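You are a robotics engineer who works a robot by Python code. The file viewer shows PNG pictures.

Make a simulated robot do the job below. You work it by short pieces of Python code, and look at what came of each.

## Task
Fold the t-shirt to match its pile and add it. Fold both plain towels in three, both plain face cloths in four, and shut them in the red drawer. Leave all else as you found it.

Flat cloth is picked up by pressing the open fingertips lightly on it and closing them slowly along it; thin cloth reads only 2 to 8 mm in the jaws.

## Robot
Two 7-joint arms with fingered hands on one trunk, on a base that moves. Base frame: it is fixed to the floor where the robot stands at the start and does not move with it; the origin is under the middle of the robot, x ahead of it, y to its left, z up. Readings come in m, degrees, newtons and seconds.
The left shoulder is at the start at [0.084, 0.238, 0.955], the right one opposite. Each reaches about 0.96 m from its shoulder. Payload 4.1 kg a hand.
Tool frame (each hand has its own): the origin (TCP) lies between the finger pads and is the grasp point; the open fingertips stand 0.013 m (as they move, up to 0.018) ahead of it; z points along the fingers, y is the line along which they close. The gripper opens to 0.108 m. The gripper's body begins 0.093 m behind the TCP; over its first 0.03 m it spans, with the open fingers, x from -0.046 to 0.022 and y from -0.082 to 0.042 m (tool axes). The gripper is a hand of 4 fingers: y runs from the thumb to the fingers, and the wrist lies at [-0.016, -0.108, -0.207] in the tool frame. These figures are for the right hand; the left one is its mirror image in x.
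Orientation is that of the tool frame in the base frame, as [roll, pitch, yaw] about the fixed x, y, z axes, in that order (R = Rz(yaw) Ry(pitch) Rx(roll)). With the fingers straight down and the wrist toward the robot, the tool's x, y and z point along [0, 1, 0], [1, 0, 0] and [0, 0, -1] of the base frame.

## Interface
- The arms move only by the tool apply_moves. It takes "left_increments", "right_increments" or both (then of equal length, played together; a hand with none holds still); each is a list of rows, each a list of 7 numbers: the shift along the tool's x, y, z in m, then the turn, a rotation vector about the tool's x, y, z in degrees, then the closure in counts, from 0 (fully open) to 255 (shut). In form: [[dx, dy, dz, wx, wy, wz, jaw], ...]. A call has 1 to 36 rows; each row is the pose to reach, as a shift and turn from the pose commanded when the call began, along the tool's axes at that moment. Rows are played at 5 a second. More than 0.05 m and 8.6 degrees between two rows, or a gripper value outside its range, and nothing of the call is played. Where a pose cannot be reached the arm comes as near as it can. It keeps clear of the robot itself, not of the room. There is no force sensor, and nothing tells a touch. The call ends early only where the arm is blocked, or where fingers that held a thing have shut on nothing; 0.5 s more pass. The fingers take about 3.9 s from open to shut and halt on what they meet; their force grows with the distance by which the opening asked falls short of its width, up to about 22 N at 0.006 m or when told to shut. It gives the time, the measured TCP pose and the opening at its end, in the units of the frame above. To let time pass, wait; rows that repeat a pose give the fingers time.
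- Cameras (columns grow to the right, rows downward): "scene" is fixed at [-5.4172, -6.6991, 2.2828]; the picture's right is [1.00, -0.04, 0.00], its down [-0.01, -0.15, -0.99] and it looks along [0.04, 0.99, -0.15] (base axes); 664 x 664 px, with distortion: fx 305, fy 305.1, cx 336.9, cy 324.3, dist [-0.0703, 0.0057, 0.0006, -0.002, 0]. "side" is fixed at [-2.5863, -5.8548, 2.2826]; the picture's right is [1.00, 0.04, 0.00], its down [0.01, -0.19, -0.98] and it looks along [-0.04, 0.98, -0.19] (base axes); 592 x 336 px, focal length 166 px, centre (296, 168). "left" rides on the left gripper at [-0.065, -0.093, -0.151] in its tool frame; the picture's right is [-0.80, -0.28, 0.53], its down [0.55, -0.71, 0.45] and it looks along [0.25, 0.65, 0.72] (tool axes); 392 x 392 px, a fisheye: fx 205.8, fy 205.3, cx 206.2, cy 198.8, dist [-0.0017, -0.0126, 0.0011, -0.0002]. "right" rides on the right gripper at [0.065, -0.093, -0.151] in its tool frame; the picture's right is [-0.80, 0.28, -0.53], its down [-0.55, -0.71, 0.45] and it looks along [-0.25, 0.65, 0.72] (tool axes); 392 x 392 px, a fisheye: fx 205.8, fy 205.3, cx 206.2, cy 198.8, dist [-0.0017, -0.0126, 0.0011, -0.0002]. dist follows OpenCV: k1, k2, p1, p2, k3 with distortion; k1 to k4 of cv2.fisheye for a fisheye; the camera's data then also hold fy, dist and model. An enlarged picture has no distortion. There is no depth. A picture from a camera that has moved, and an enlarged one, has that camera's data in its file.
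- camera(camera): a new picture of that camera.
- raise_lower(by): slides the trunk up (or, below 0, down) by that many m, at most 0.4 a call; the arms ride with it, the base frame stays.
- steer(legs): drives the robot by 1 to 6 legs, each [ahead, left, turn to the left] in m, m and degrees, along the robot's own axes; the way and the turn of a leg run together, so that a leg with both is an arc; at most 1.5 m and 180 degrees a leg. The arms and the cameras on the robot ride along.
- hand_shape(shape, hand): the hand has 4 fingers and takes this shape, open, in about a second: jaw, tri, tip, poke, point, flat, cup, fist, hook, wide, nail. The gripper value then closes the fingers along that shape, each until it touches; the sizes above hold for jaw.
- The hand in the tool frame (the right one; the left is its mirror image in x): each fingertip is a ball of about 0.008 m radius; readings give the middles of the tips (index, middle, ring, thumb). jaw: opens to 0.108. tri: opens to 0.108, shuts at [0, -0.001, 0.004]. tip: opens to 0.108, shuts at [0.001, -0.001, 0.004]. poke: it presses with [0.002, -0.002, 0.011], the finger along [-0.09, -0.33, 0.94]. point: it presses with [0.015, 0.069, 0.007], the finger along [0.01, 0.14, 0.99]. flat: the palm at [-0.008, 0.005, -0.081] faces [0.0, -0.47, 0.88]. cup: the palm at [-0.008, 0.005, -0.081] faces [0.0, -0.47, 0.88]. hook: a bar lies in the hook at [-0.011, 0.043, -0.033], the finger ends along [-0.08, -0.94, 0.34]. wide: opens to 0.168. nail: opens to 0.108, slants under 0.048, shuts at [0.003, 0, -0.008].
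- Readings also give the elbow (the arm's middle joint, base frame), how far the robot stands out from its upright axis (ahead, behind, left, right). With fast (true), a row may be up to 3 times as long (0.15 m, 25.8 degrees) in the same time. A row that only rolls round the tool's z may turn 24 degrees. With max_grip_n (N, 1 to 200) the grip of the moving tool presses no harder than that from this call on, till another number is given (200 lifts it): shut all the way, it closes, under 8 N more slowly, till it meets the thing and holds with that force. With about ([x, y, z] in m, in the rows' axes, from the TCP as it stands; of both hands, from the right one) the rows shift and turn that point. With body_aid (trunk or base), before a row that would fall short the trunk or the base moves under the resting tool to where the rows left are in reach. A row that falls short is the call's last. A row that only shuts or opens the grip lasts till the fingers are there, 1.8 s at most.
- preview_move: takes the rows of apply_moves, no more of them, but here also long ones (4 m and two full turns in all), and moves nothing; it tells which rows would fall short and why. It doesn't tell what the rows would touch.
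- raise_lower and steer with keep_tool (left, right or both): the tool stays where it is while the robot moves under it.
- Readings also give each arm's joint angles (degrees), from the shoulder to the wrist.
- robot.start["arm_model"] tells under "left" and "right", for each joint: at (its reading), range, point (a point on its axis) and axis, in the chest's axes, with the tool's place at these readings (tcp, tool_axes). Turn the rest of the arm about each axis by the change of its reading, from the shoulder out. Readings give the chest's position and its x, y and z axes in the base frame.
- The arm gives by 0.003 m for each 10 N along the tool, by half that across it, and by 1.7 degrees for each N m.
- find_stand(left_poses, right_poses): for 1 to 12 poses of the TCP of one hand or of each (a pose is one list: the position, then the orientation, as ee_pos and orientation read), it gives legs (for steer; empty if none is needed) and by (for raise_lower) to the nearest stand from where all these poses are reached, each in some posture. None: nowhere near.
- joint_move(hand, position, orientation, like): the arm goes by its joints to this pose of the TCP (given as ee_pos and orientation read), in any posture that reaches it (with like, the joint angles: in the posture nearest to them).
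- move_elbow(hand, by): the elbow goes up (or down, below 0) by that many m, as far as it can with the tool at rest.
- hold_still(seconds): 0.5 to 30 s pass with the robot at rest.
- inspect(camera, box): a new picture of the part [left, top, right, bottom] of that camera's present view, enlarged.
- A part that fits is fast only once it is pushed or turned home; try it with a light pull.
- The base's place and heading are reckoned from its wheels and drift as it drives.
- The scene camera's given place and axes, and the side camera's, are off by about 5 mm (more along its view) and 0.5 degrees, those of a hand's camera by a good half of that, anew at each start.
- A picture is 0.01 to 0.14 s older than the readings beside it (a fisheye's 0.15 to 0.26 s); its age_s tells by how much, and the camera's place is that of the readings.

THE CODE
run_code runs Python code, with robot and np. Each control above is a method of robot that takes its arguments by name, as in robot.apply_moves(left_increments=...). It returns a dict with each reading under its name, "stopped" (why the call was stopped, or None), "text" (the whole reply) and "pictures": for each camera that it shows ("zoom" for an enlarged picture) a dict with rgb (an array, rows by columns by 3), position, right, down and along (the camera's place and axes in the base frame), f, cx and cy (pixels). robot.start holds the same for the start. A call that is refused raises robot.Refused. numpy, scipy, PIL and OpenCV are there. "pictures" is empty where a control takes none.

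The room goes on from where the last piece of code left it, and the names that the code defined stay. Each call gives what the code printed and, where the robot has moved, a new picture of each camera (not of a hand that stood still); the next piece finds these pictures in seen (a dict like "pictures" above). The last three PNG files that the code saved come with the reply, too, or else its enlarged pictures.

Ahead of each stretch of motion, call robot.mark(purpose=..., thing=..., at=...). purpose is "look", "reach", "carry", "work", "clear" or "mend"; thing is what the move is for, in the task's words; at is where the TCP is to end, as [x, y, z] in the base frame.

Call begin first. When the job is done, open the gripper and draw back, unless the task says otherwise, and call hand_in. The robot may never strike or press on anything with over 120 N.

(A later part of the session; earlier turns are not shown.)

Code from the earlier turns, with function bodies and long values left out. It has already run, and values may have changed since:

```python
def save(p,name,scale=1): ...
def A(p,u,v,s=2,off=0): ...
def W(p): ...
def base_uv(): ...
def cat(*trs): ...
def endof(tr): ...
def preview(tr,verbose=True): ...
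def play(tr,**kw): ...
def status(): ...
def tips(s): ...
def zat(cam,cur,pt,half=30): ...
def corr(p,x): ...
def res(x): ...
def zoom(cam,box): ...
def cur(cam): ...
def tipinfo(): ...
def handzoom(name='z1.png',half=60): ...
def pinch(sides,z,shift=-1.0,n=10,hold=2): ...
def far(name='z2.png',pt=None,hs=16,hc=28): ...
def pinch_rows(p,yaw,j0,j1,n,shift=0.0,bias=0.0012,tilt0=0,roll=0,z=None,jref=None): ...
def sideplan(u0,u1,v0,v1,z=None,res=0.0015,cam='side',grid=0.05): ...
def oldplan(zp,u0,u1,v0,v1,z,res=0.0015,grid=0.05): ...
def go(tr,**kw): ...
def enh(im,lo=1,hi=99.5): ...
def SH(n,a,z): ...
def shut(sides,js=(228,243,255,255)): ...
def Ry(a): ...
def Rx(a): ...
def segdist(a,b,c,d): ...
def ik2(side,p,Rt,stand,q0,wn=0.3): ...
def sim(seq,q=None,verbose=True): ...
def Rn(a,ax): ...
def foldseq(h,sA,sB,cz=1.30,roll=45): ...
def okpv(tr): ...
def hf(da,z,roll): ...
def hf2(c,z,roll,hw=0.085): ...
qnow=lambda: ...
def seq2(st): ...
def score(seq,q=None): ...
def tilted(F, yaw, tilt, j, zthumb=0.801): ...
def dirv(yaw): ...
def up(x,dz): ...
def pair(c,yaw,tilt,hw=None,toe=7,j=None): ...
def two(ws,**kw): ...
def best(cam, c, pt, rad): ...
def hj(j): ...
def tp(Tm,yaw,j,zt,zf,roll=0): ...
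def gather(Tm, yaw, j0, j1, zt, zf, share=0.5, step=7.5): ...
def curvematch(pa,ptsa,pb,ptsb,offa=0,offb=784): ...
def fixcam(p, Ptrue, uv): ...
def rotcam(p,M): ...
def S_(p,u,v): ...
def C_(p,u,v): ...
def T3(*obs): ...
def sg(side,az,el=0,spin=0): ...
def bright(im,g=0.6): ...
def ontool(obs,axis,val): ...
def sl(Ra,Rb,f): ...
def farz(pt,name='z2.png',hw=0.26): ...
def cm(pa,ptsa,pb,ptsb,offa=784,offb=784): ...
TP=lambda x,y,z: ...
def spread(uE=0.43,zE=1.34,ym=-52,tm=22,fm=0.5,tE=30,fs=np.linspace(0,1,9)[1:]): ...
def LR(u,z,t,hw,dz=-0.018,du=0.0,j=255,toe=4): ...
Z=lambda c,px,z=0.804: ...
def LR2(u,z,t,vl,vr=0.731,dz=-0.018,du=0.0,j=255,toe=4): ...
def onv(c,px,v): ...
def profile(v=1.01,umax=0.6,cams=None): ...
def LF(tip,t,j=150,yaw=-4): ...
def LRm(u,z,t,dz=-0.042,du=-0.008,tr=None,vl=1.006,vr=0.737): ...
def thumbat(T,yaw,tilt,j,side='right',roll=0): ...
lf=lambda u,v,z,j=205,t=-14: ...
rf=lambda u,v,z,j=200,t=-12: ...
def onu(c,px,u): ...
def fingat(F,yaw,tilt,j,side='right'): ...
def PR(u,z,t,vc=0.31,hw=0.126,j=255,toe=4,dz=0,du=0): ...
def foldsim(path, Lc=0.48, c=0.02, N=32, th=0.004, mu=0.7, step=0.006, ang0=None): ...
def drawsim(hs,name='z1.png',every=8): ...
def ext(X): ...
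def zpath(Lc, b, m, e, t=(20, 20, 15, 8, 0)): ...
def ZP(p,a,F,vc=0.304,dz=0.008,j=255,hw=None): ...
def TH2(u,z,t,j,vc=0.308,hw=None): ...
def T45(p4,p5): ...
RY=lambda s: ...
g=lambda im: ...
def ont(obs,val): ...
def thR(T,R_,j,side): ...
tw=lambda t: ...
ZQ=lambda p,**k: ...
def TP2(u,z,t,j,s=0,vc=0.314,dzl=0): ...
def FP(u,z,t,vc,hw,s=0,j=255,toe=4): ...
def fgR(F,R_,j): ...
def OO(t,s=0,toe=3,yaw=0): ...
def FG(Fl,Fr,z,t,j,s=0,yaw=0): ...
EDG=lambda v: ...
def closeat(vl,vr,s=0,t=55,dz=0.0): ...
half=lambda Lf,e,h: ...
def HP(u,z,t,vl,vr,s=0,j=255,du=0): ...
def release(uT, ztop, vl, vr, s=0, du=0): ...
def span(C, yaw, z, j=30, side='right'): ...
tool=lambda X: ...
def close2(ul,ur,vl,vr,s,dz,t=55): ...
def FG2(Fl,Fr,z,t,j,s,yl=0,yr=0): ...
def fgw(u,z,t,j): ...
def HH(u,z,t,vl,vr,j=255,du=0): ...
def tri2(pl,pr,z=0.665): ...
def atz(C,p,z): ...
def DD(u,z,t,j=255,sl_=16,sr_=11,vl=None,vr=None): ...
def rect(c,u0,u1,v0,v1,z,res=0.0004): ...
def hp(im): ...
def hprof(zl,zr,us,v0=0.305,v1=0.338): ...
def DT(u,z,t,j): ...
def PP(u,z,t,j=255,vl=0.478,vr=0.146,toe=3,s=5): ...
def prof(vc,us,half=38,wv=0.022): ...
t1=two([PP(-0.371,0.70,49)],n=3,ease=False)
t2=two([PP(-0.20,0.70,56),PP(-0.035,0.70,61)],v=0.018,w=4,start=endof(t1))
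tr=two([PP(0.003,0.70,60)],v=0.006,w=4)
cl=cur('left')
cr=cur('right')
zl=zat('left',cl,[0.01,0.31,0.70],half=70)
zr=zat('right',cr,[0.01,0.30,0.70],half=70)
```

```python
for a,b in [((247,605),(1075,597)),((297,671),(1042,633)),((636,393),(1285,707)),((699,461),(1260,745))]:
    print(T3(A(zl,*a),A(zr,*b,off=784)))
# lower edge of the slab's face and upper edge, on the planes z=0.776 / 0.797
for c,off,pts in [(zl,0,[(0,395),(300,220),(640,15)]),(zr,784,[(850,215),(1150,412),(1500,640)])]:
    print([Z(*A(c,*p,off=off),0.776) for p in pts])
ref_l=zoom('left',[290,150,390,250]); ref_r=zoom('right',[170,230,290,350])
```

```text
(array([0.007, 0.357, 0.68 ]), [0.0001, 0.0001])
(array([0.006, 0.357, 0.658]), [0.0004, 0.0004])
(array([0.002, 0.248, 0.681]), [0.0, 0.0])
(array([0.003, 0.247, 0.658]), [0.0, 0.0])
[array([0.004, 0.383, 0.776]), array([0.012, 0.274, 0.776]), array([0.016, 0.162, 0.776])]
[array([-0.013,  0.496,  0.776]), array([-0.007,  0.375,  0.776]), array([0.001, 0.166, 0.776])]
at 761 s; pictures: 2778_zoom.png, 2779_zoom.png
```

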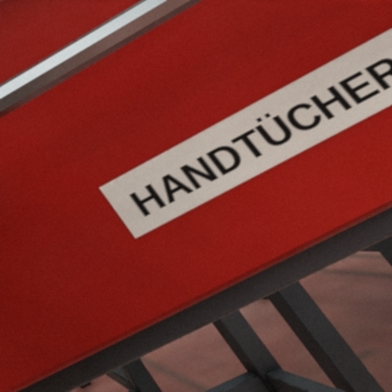

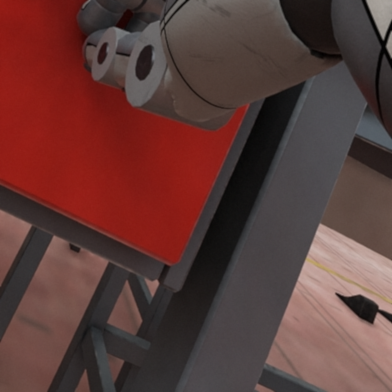

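```python
tr=two([PP(0.007,0.70,60)],n=2,ease=False)
r=go(tr)
status(); tipinfo()
n_l=zoom('left',[290,150,390,250]); n_r=zoom('right',[170,230,290,350])
save(bright(np.vstack([np.hstack([ref_r['rgb'],n_r['rgb']]),np.hstack([ref_l['rgb'],n_l['rgb']])]),0.7),'z1.png',2)
```

```text
left t=762 [0.0027 0.4686 0.7009] err [-0.008  -0.0013  0.0009] 0.2deg gap 0.0003 q [ 50.  31. -89.  46. -73. -52. 165.] elb [-0.45  0.66  0.91]
right t=762 [-0.0052  0.1392  0.7006] err [-0.0083  0.0013  0.0006] 0.4deg gap 0.0008 q [ 42.  30. -73.  51. -77. -50. 153.] elb [-0.46 -0.08  0.88]
left t=762 [0.0027 0.4686 0.7009] err [-0.008  -0.0013  0.0009] 0.2deg gap 0.0003 q [ 50.  31. -89.  46. -73. -52. 165.] elb [-0.45  0.66  0.91]
right t=762 [-0.0052  0.1392  0.7006] err [-0.0083  0.0013  0.0006] 0.4deg gap 0.0008 q [ 42.  30. -73.  51. -77. -50. 153.] elb [-0.46 -0.08  0.88]
left tips z [0.693  0.6902 0.6932 0.6843] tool [ 0.0013  0.0027 -0.0013  0.0024  0.0009 -0.0015 -0.009   0.0017]
right tips z [0.6923 0.6906 0.6922 0.6836] tool [ 0.0008  0.0029 -0.0011  0.0011  0.0007 -0.0007 -0.0091  0.0023]
at 762 s; pictures: scene, side, z1.png
```

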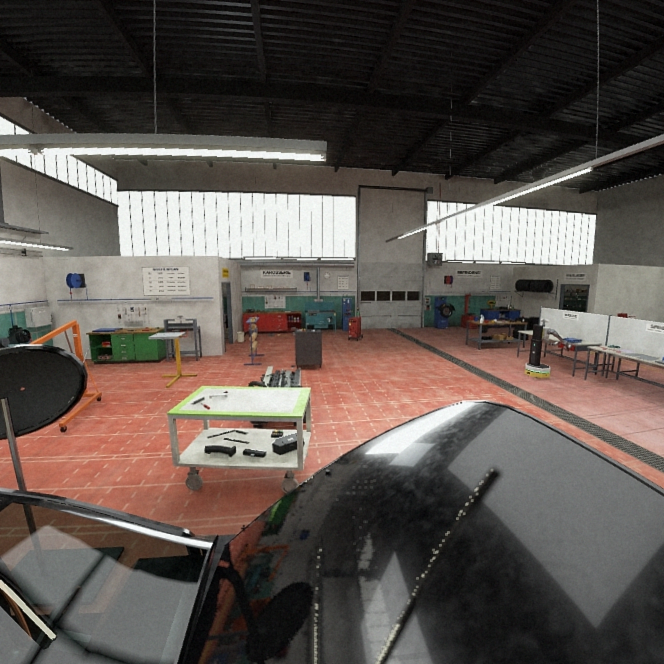

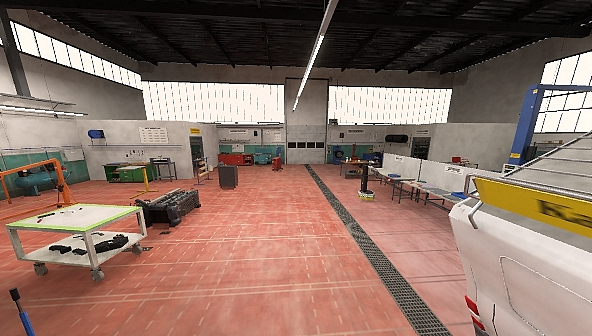

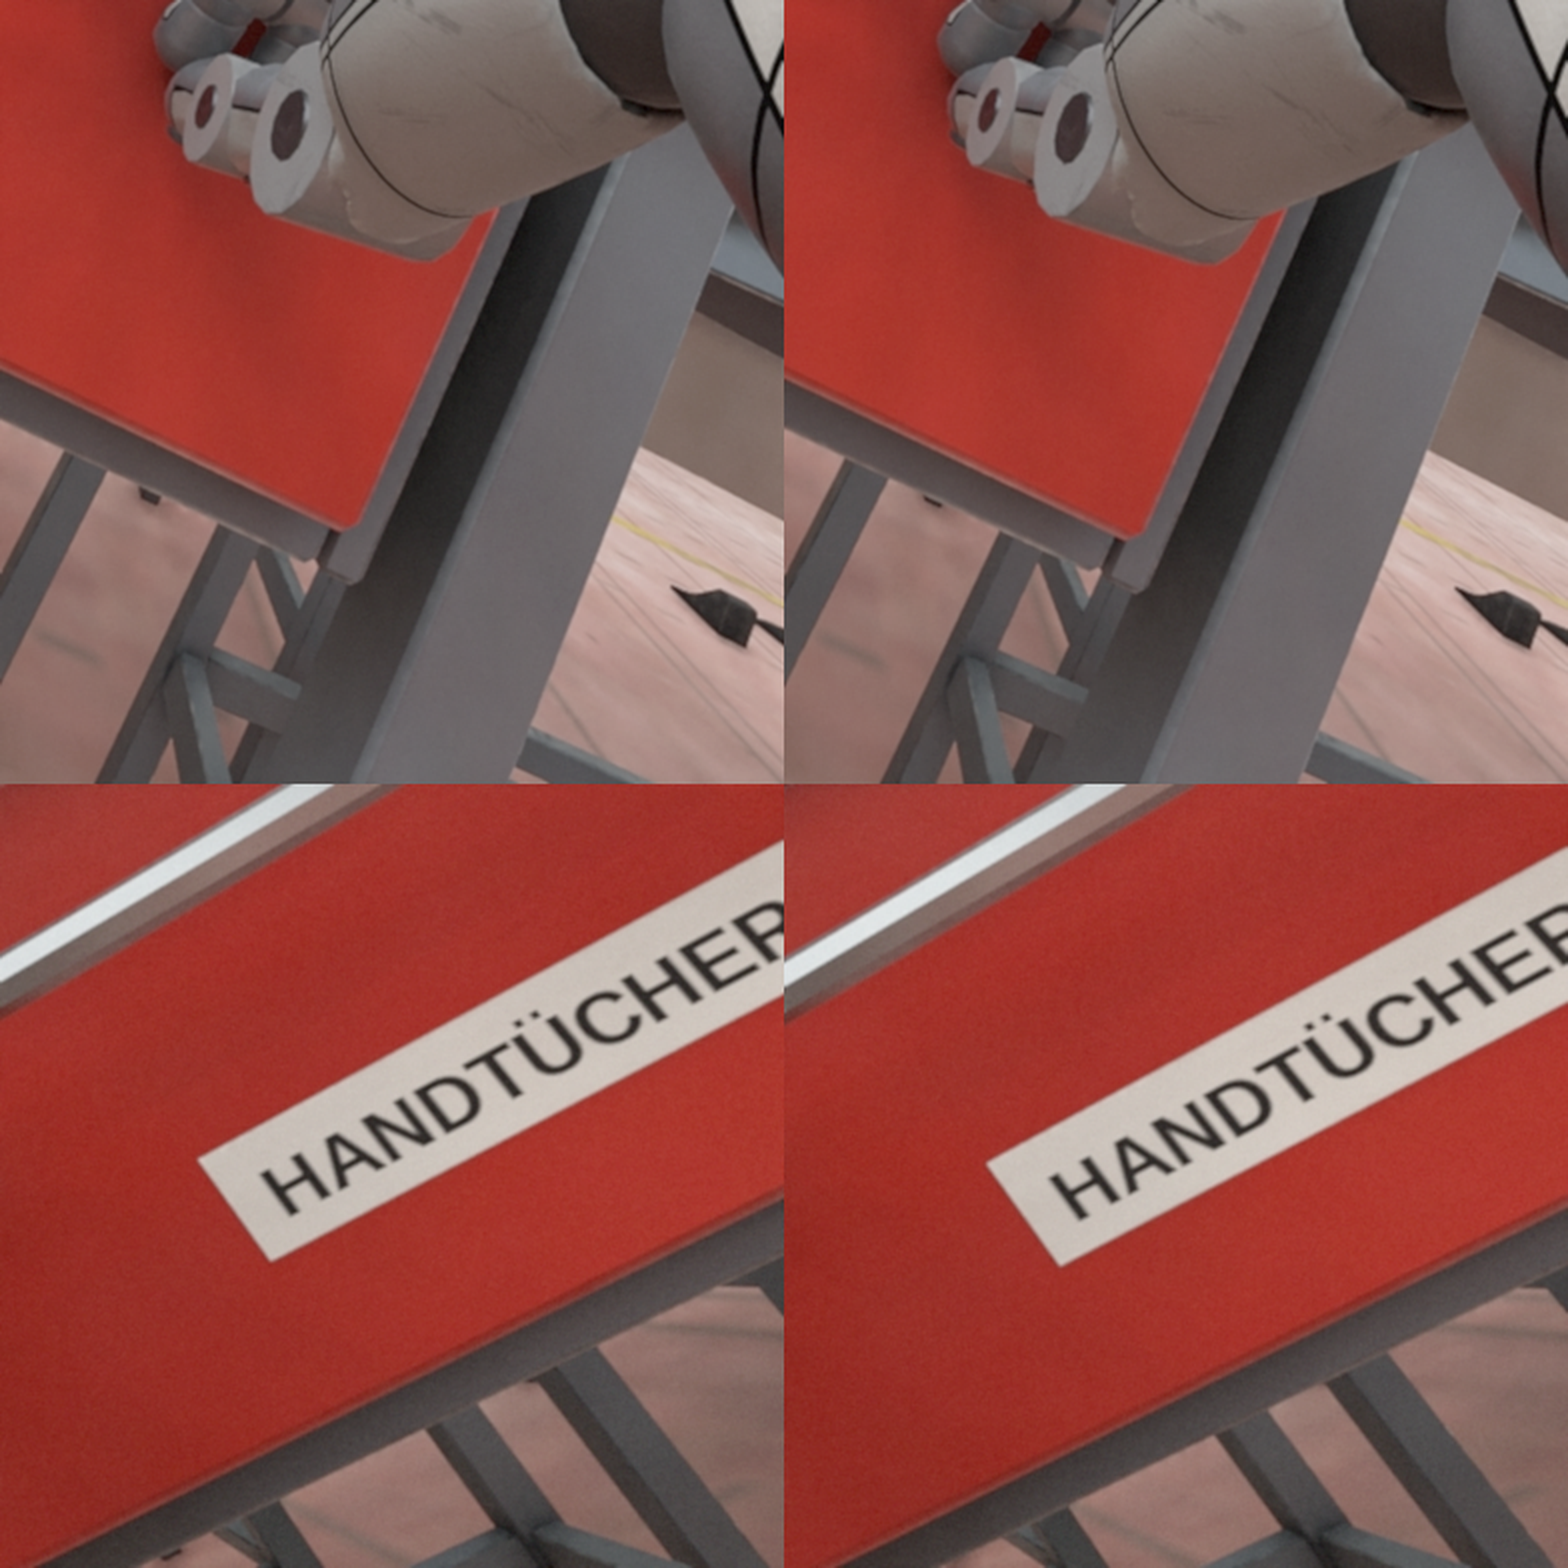

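```python
robot.mark(purpose='clear',thing='red drawer',at=[float(x) for x in W([-0.27,0.47,0.89])])
ws=[PP(-0.06,0.703,59,235),PP(-0.17,0.76,48,130),PP(-0.27,0.89,28,0)]
tr=two(ws,v=0.028,w=5,jr=14)
print(len(tr['left']))
r=go(tr)
status()
cl=cur('left'); cr=cur('right')
zl=zat('left',cl,[0.1,0.31,0.79],half=85); zr=zat('right',cr,[0.1,0.31,0.79],half=85)
save(bright(np.hstack([zl['rgb'],zr['rgb']]),0.85),'z1.png',2)
cs,cc=farz([0.1,0.4,0.75],hw=1.3)
```

```text
24
left t=767 [-0.2668  0.4772  0.8892] err [-0.0005  0.001  -0.0008] 0.4deg gap 0.1014 q [ 54.  70. -86. 141. -11. -72. 105.] elb [-0.53  0.85  1.07]
right t=767 [-0.2744  0.1439  0.8897] err [-0.0005 -0.0003 -0.0003] 0.3deg gap 0.1001 q [ 38.  56. -67. 144. -11. -87.  89.] elb [-0.52 -0.22  0.96]
left t=767 [-0.2668  0.4772  0.8892] err [-0.0005  0.001  -0.0008] 0.4deg gap 0.1014 q [ 54.  70. -86. 141. -11. -72. 105.] elb [-0.53  0.85  1.07]
right t=767 [-0.2744  0.1439  0.8897] err [-0.0005 -0.0003 -0.0003] 0.3deg gap 0.1001 q [ 38.  56. -67. 144. -11. -87.  89.] elb [-0.52 -0.22  0.96]
at 767 s; pictures: scene, right, left, side, z1.png, z2.png
```

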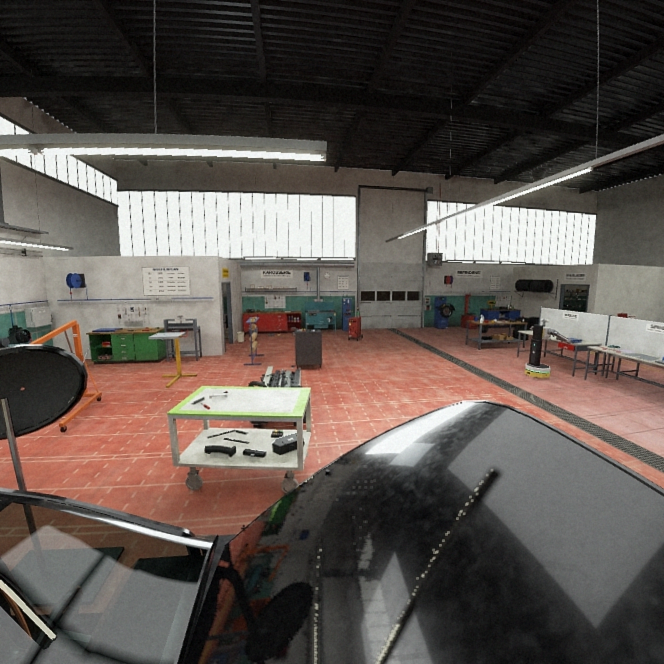

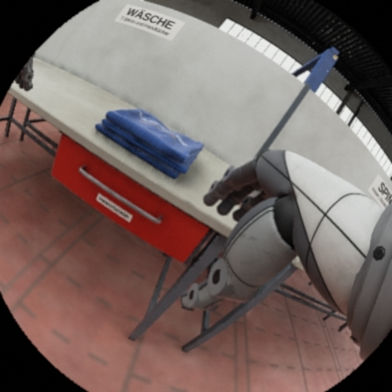

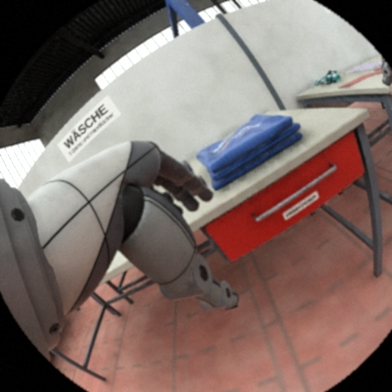

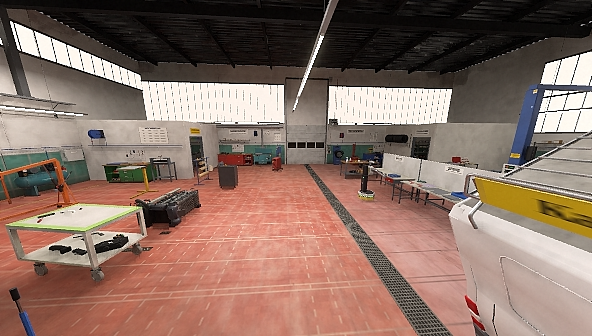

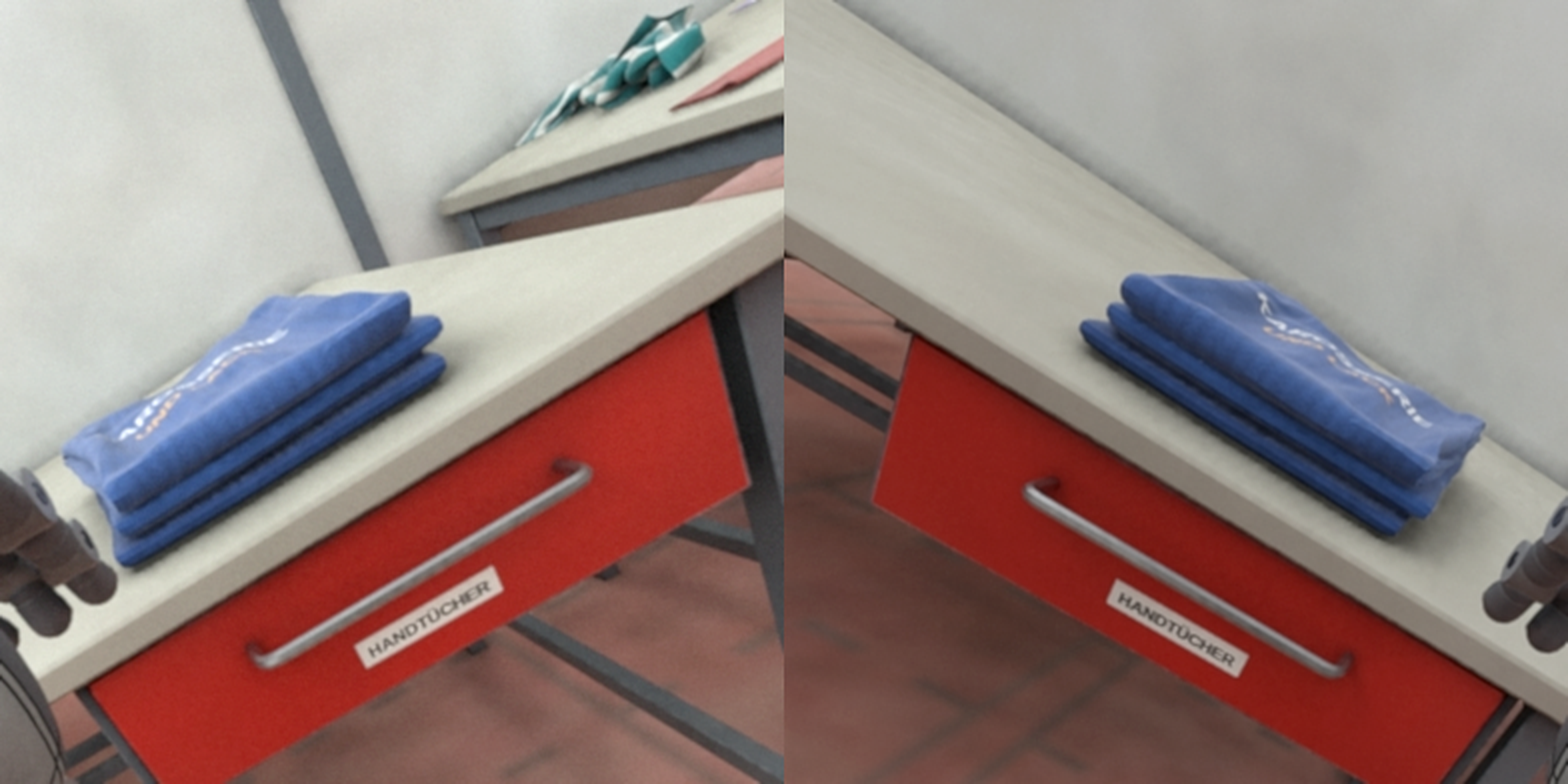

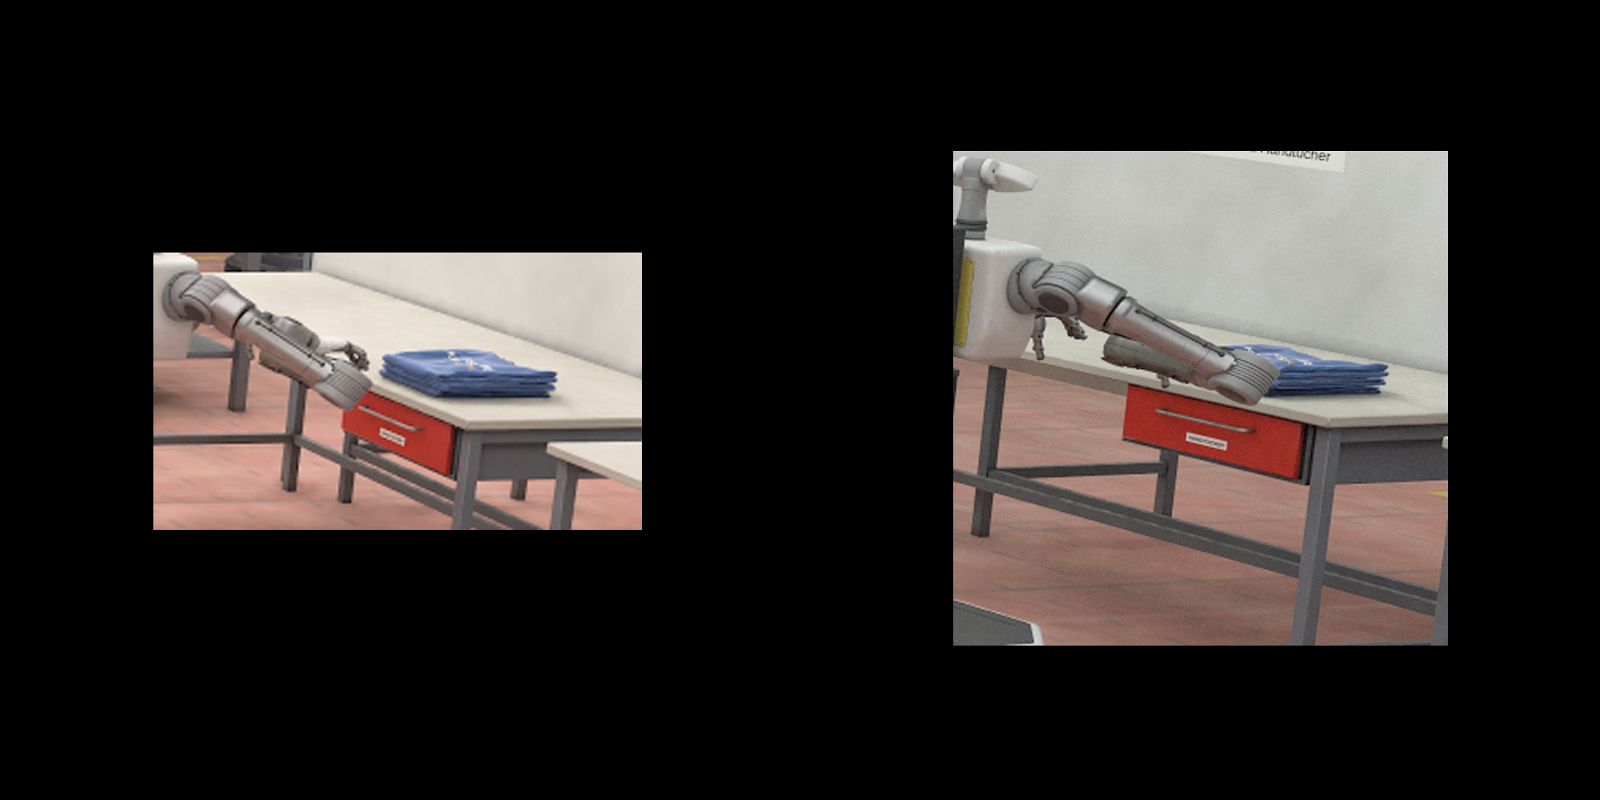

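```python
for a,b in [((354,645),(1117,579)),((367,669),(1106,602)),((493,566),(1248,655)),((502,591),(1238,678))]:
    print(T3(A(zl,*a),A(zr,*b,off=784)))
n1=zoom('scene',[585,325,664,385]); n2=zoom('side',[395,165,480,215]); n3=zoom('left',[300,40,392,110])
save(n1['rgb'],'z1.png',3); save(n2['rgb'],'z2.png',3); save(n3['rgb'],'z3.png',3)
```

```text
(array([0.008, 0.358, 0.681]), [0.0005, 0.0005])
(array([0.007, 0.359, 0.658]), [0.0002, 0.0002])
(array([0.001, 0.248, 0.682]), [0.0001, 0.0001])
(array([0.006, 0.247, 0.656]), [0.0001, 0.0001])
at 767 s; pictures: z1.png, z2.png, z3.png
```

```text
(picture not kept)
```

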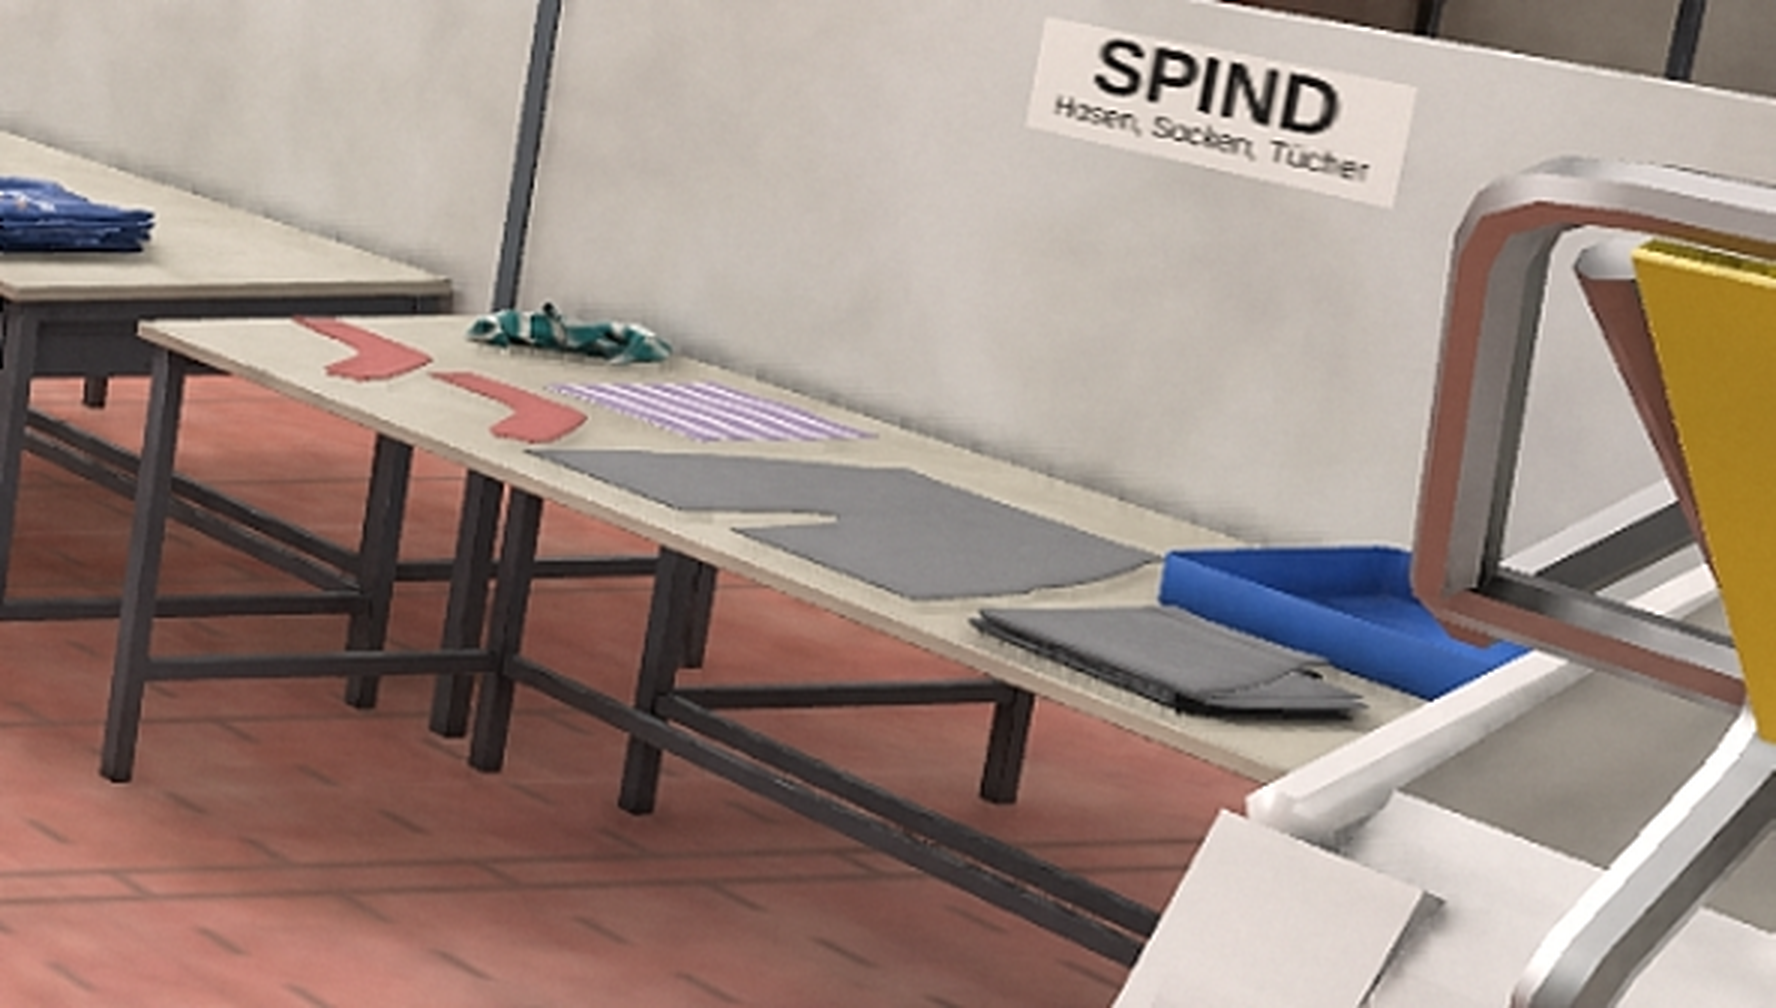

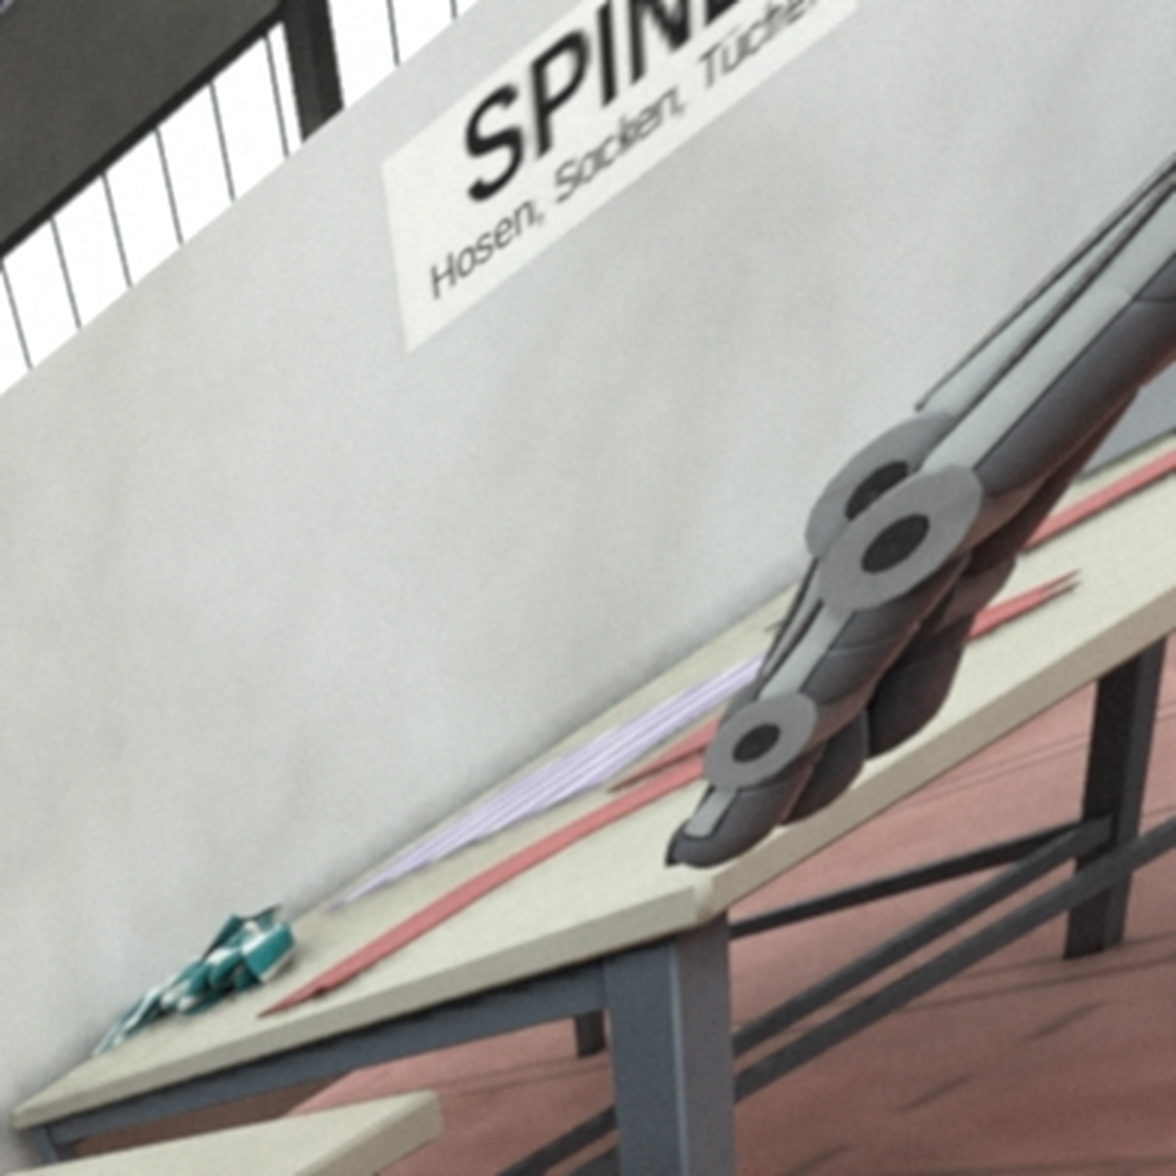

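Request:
hand_in()

```text
Handed in.
```

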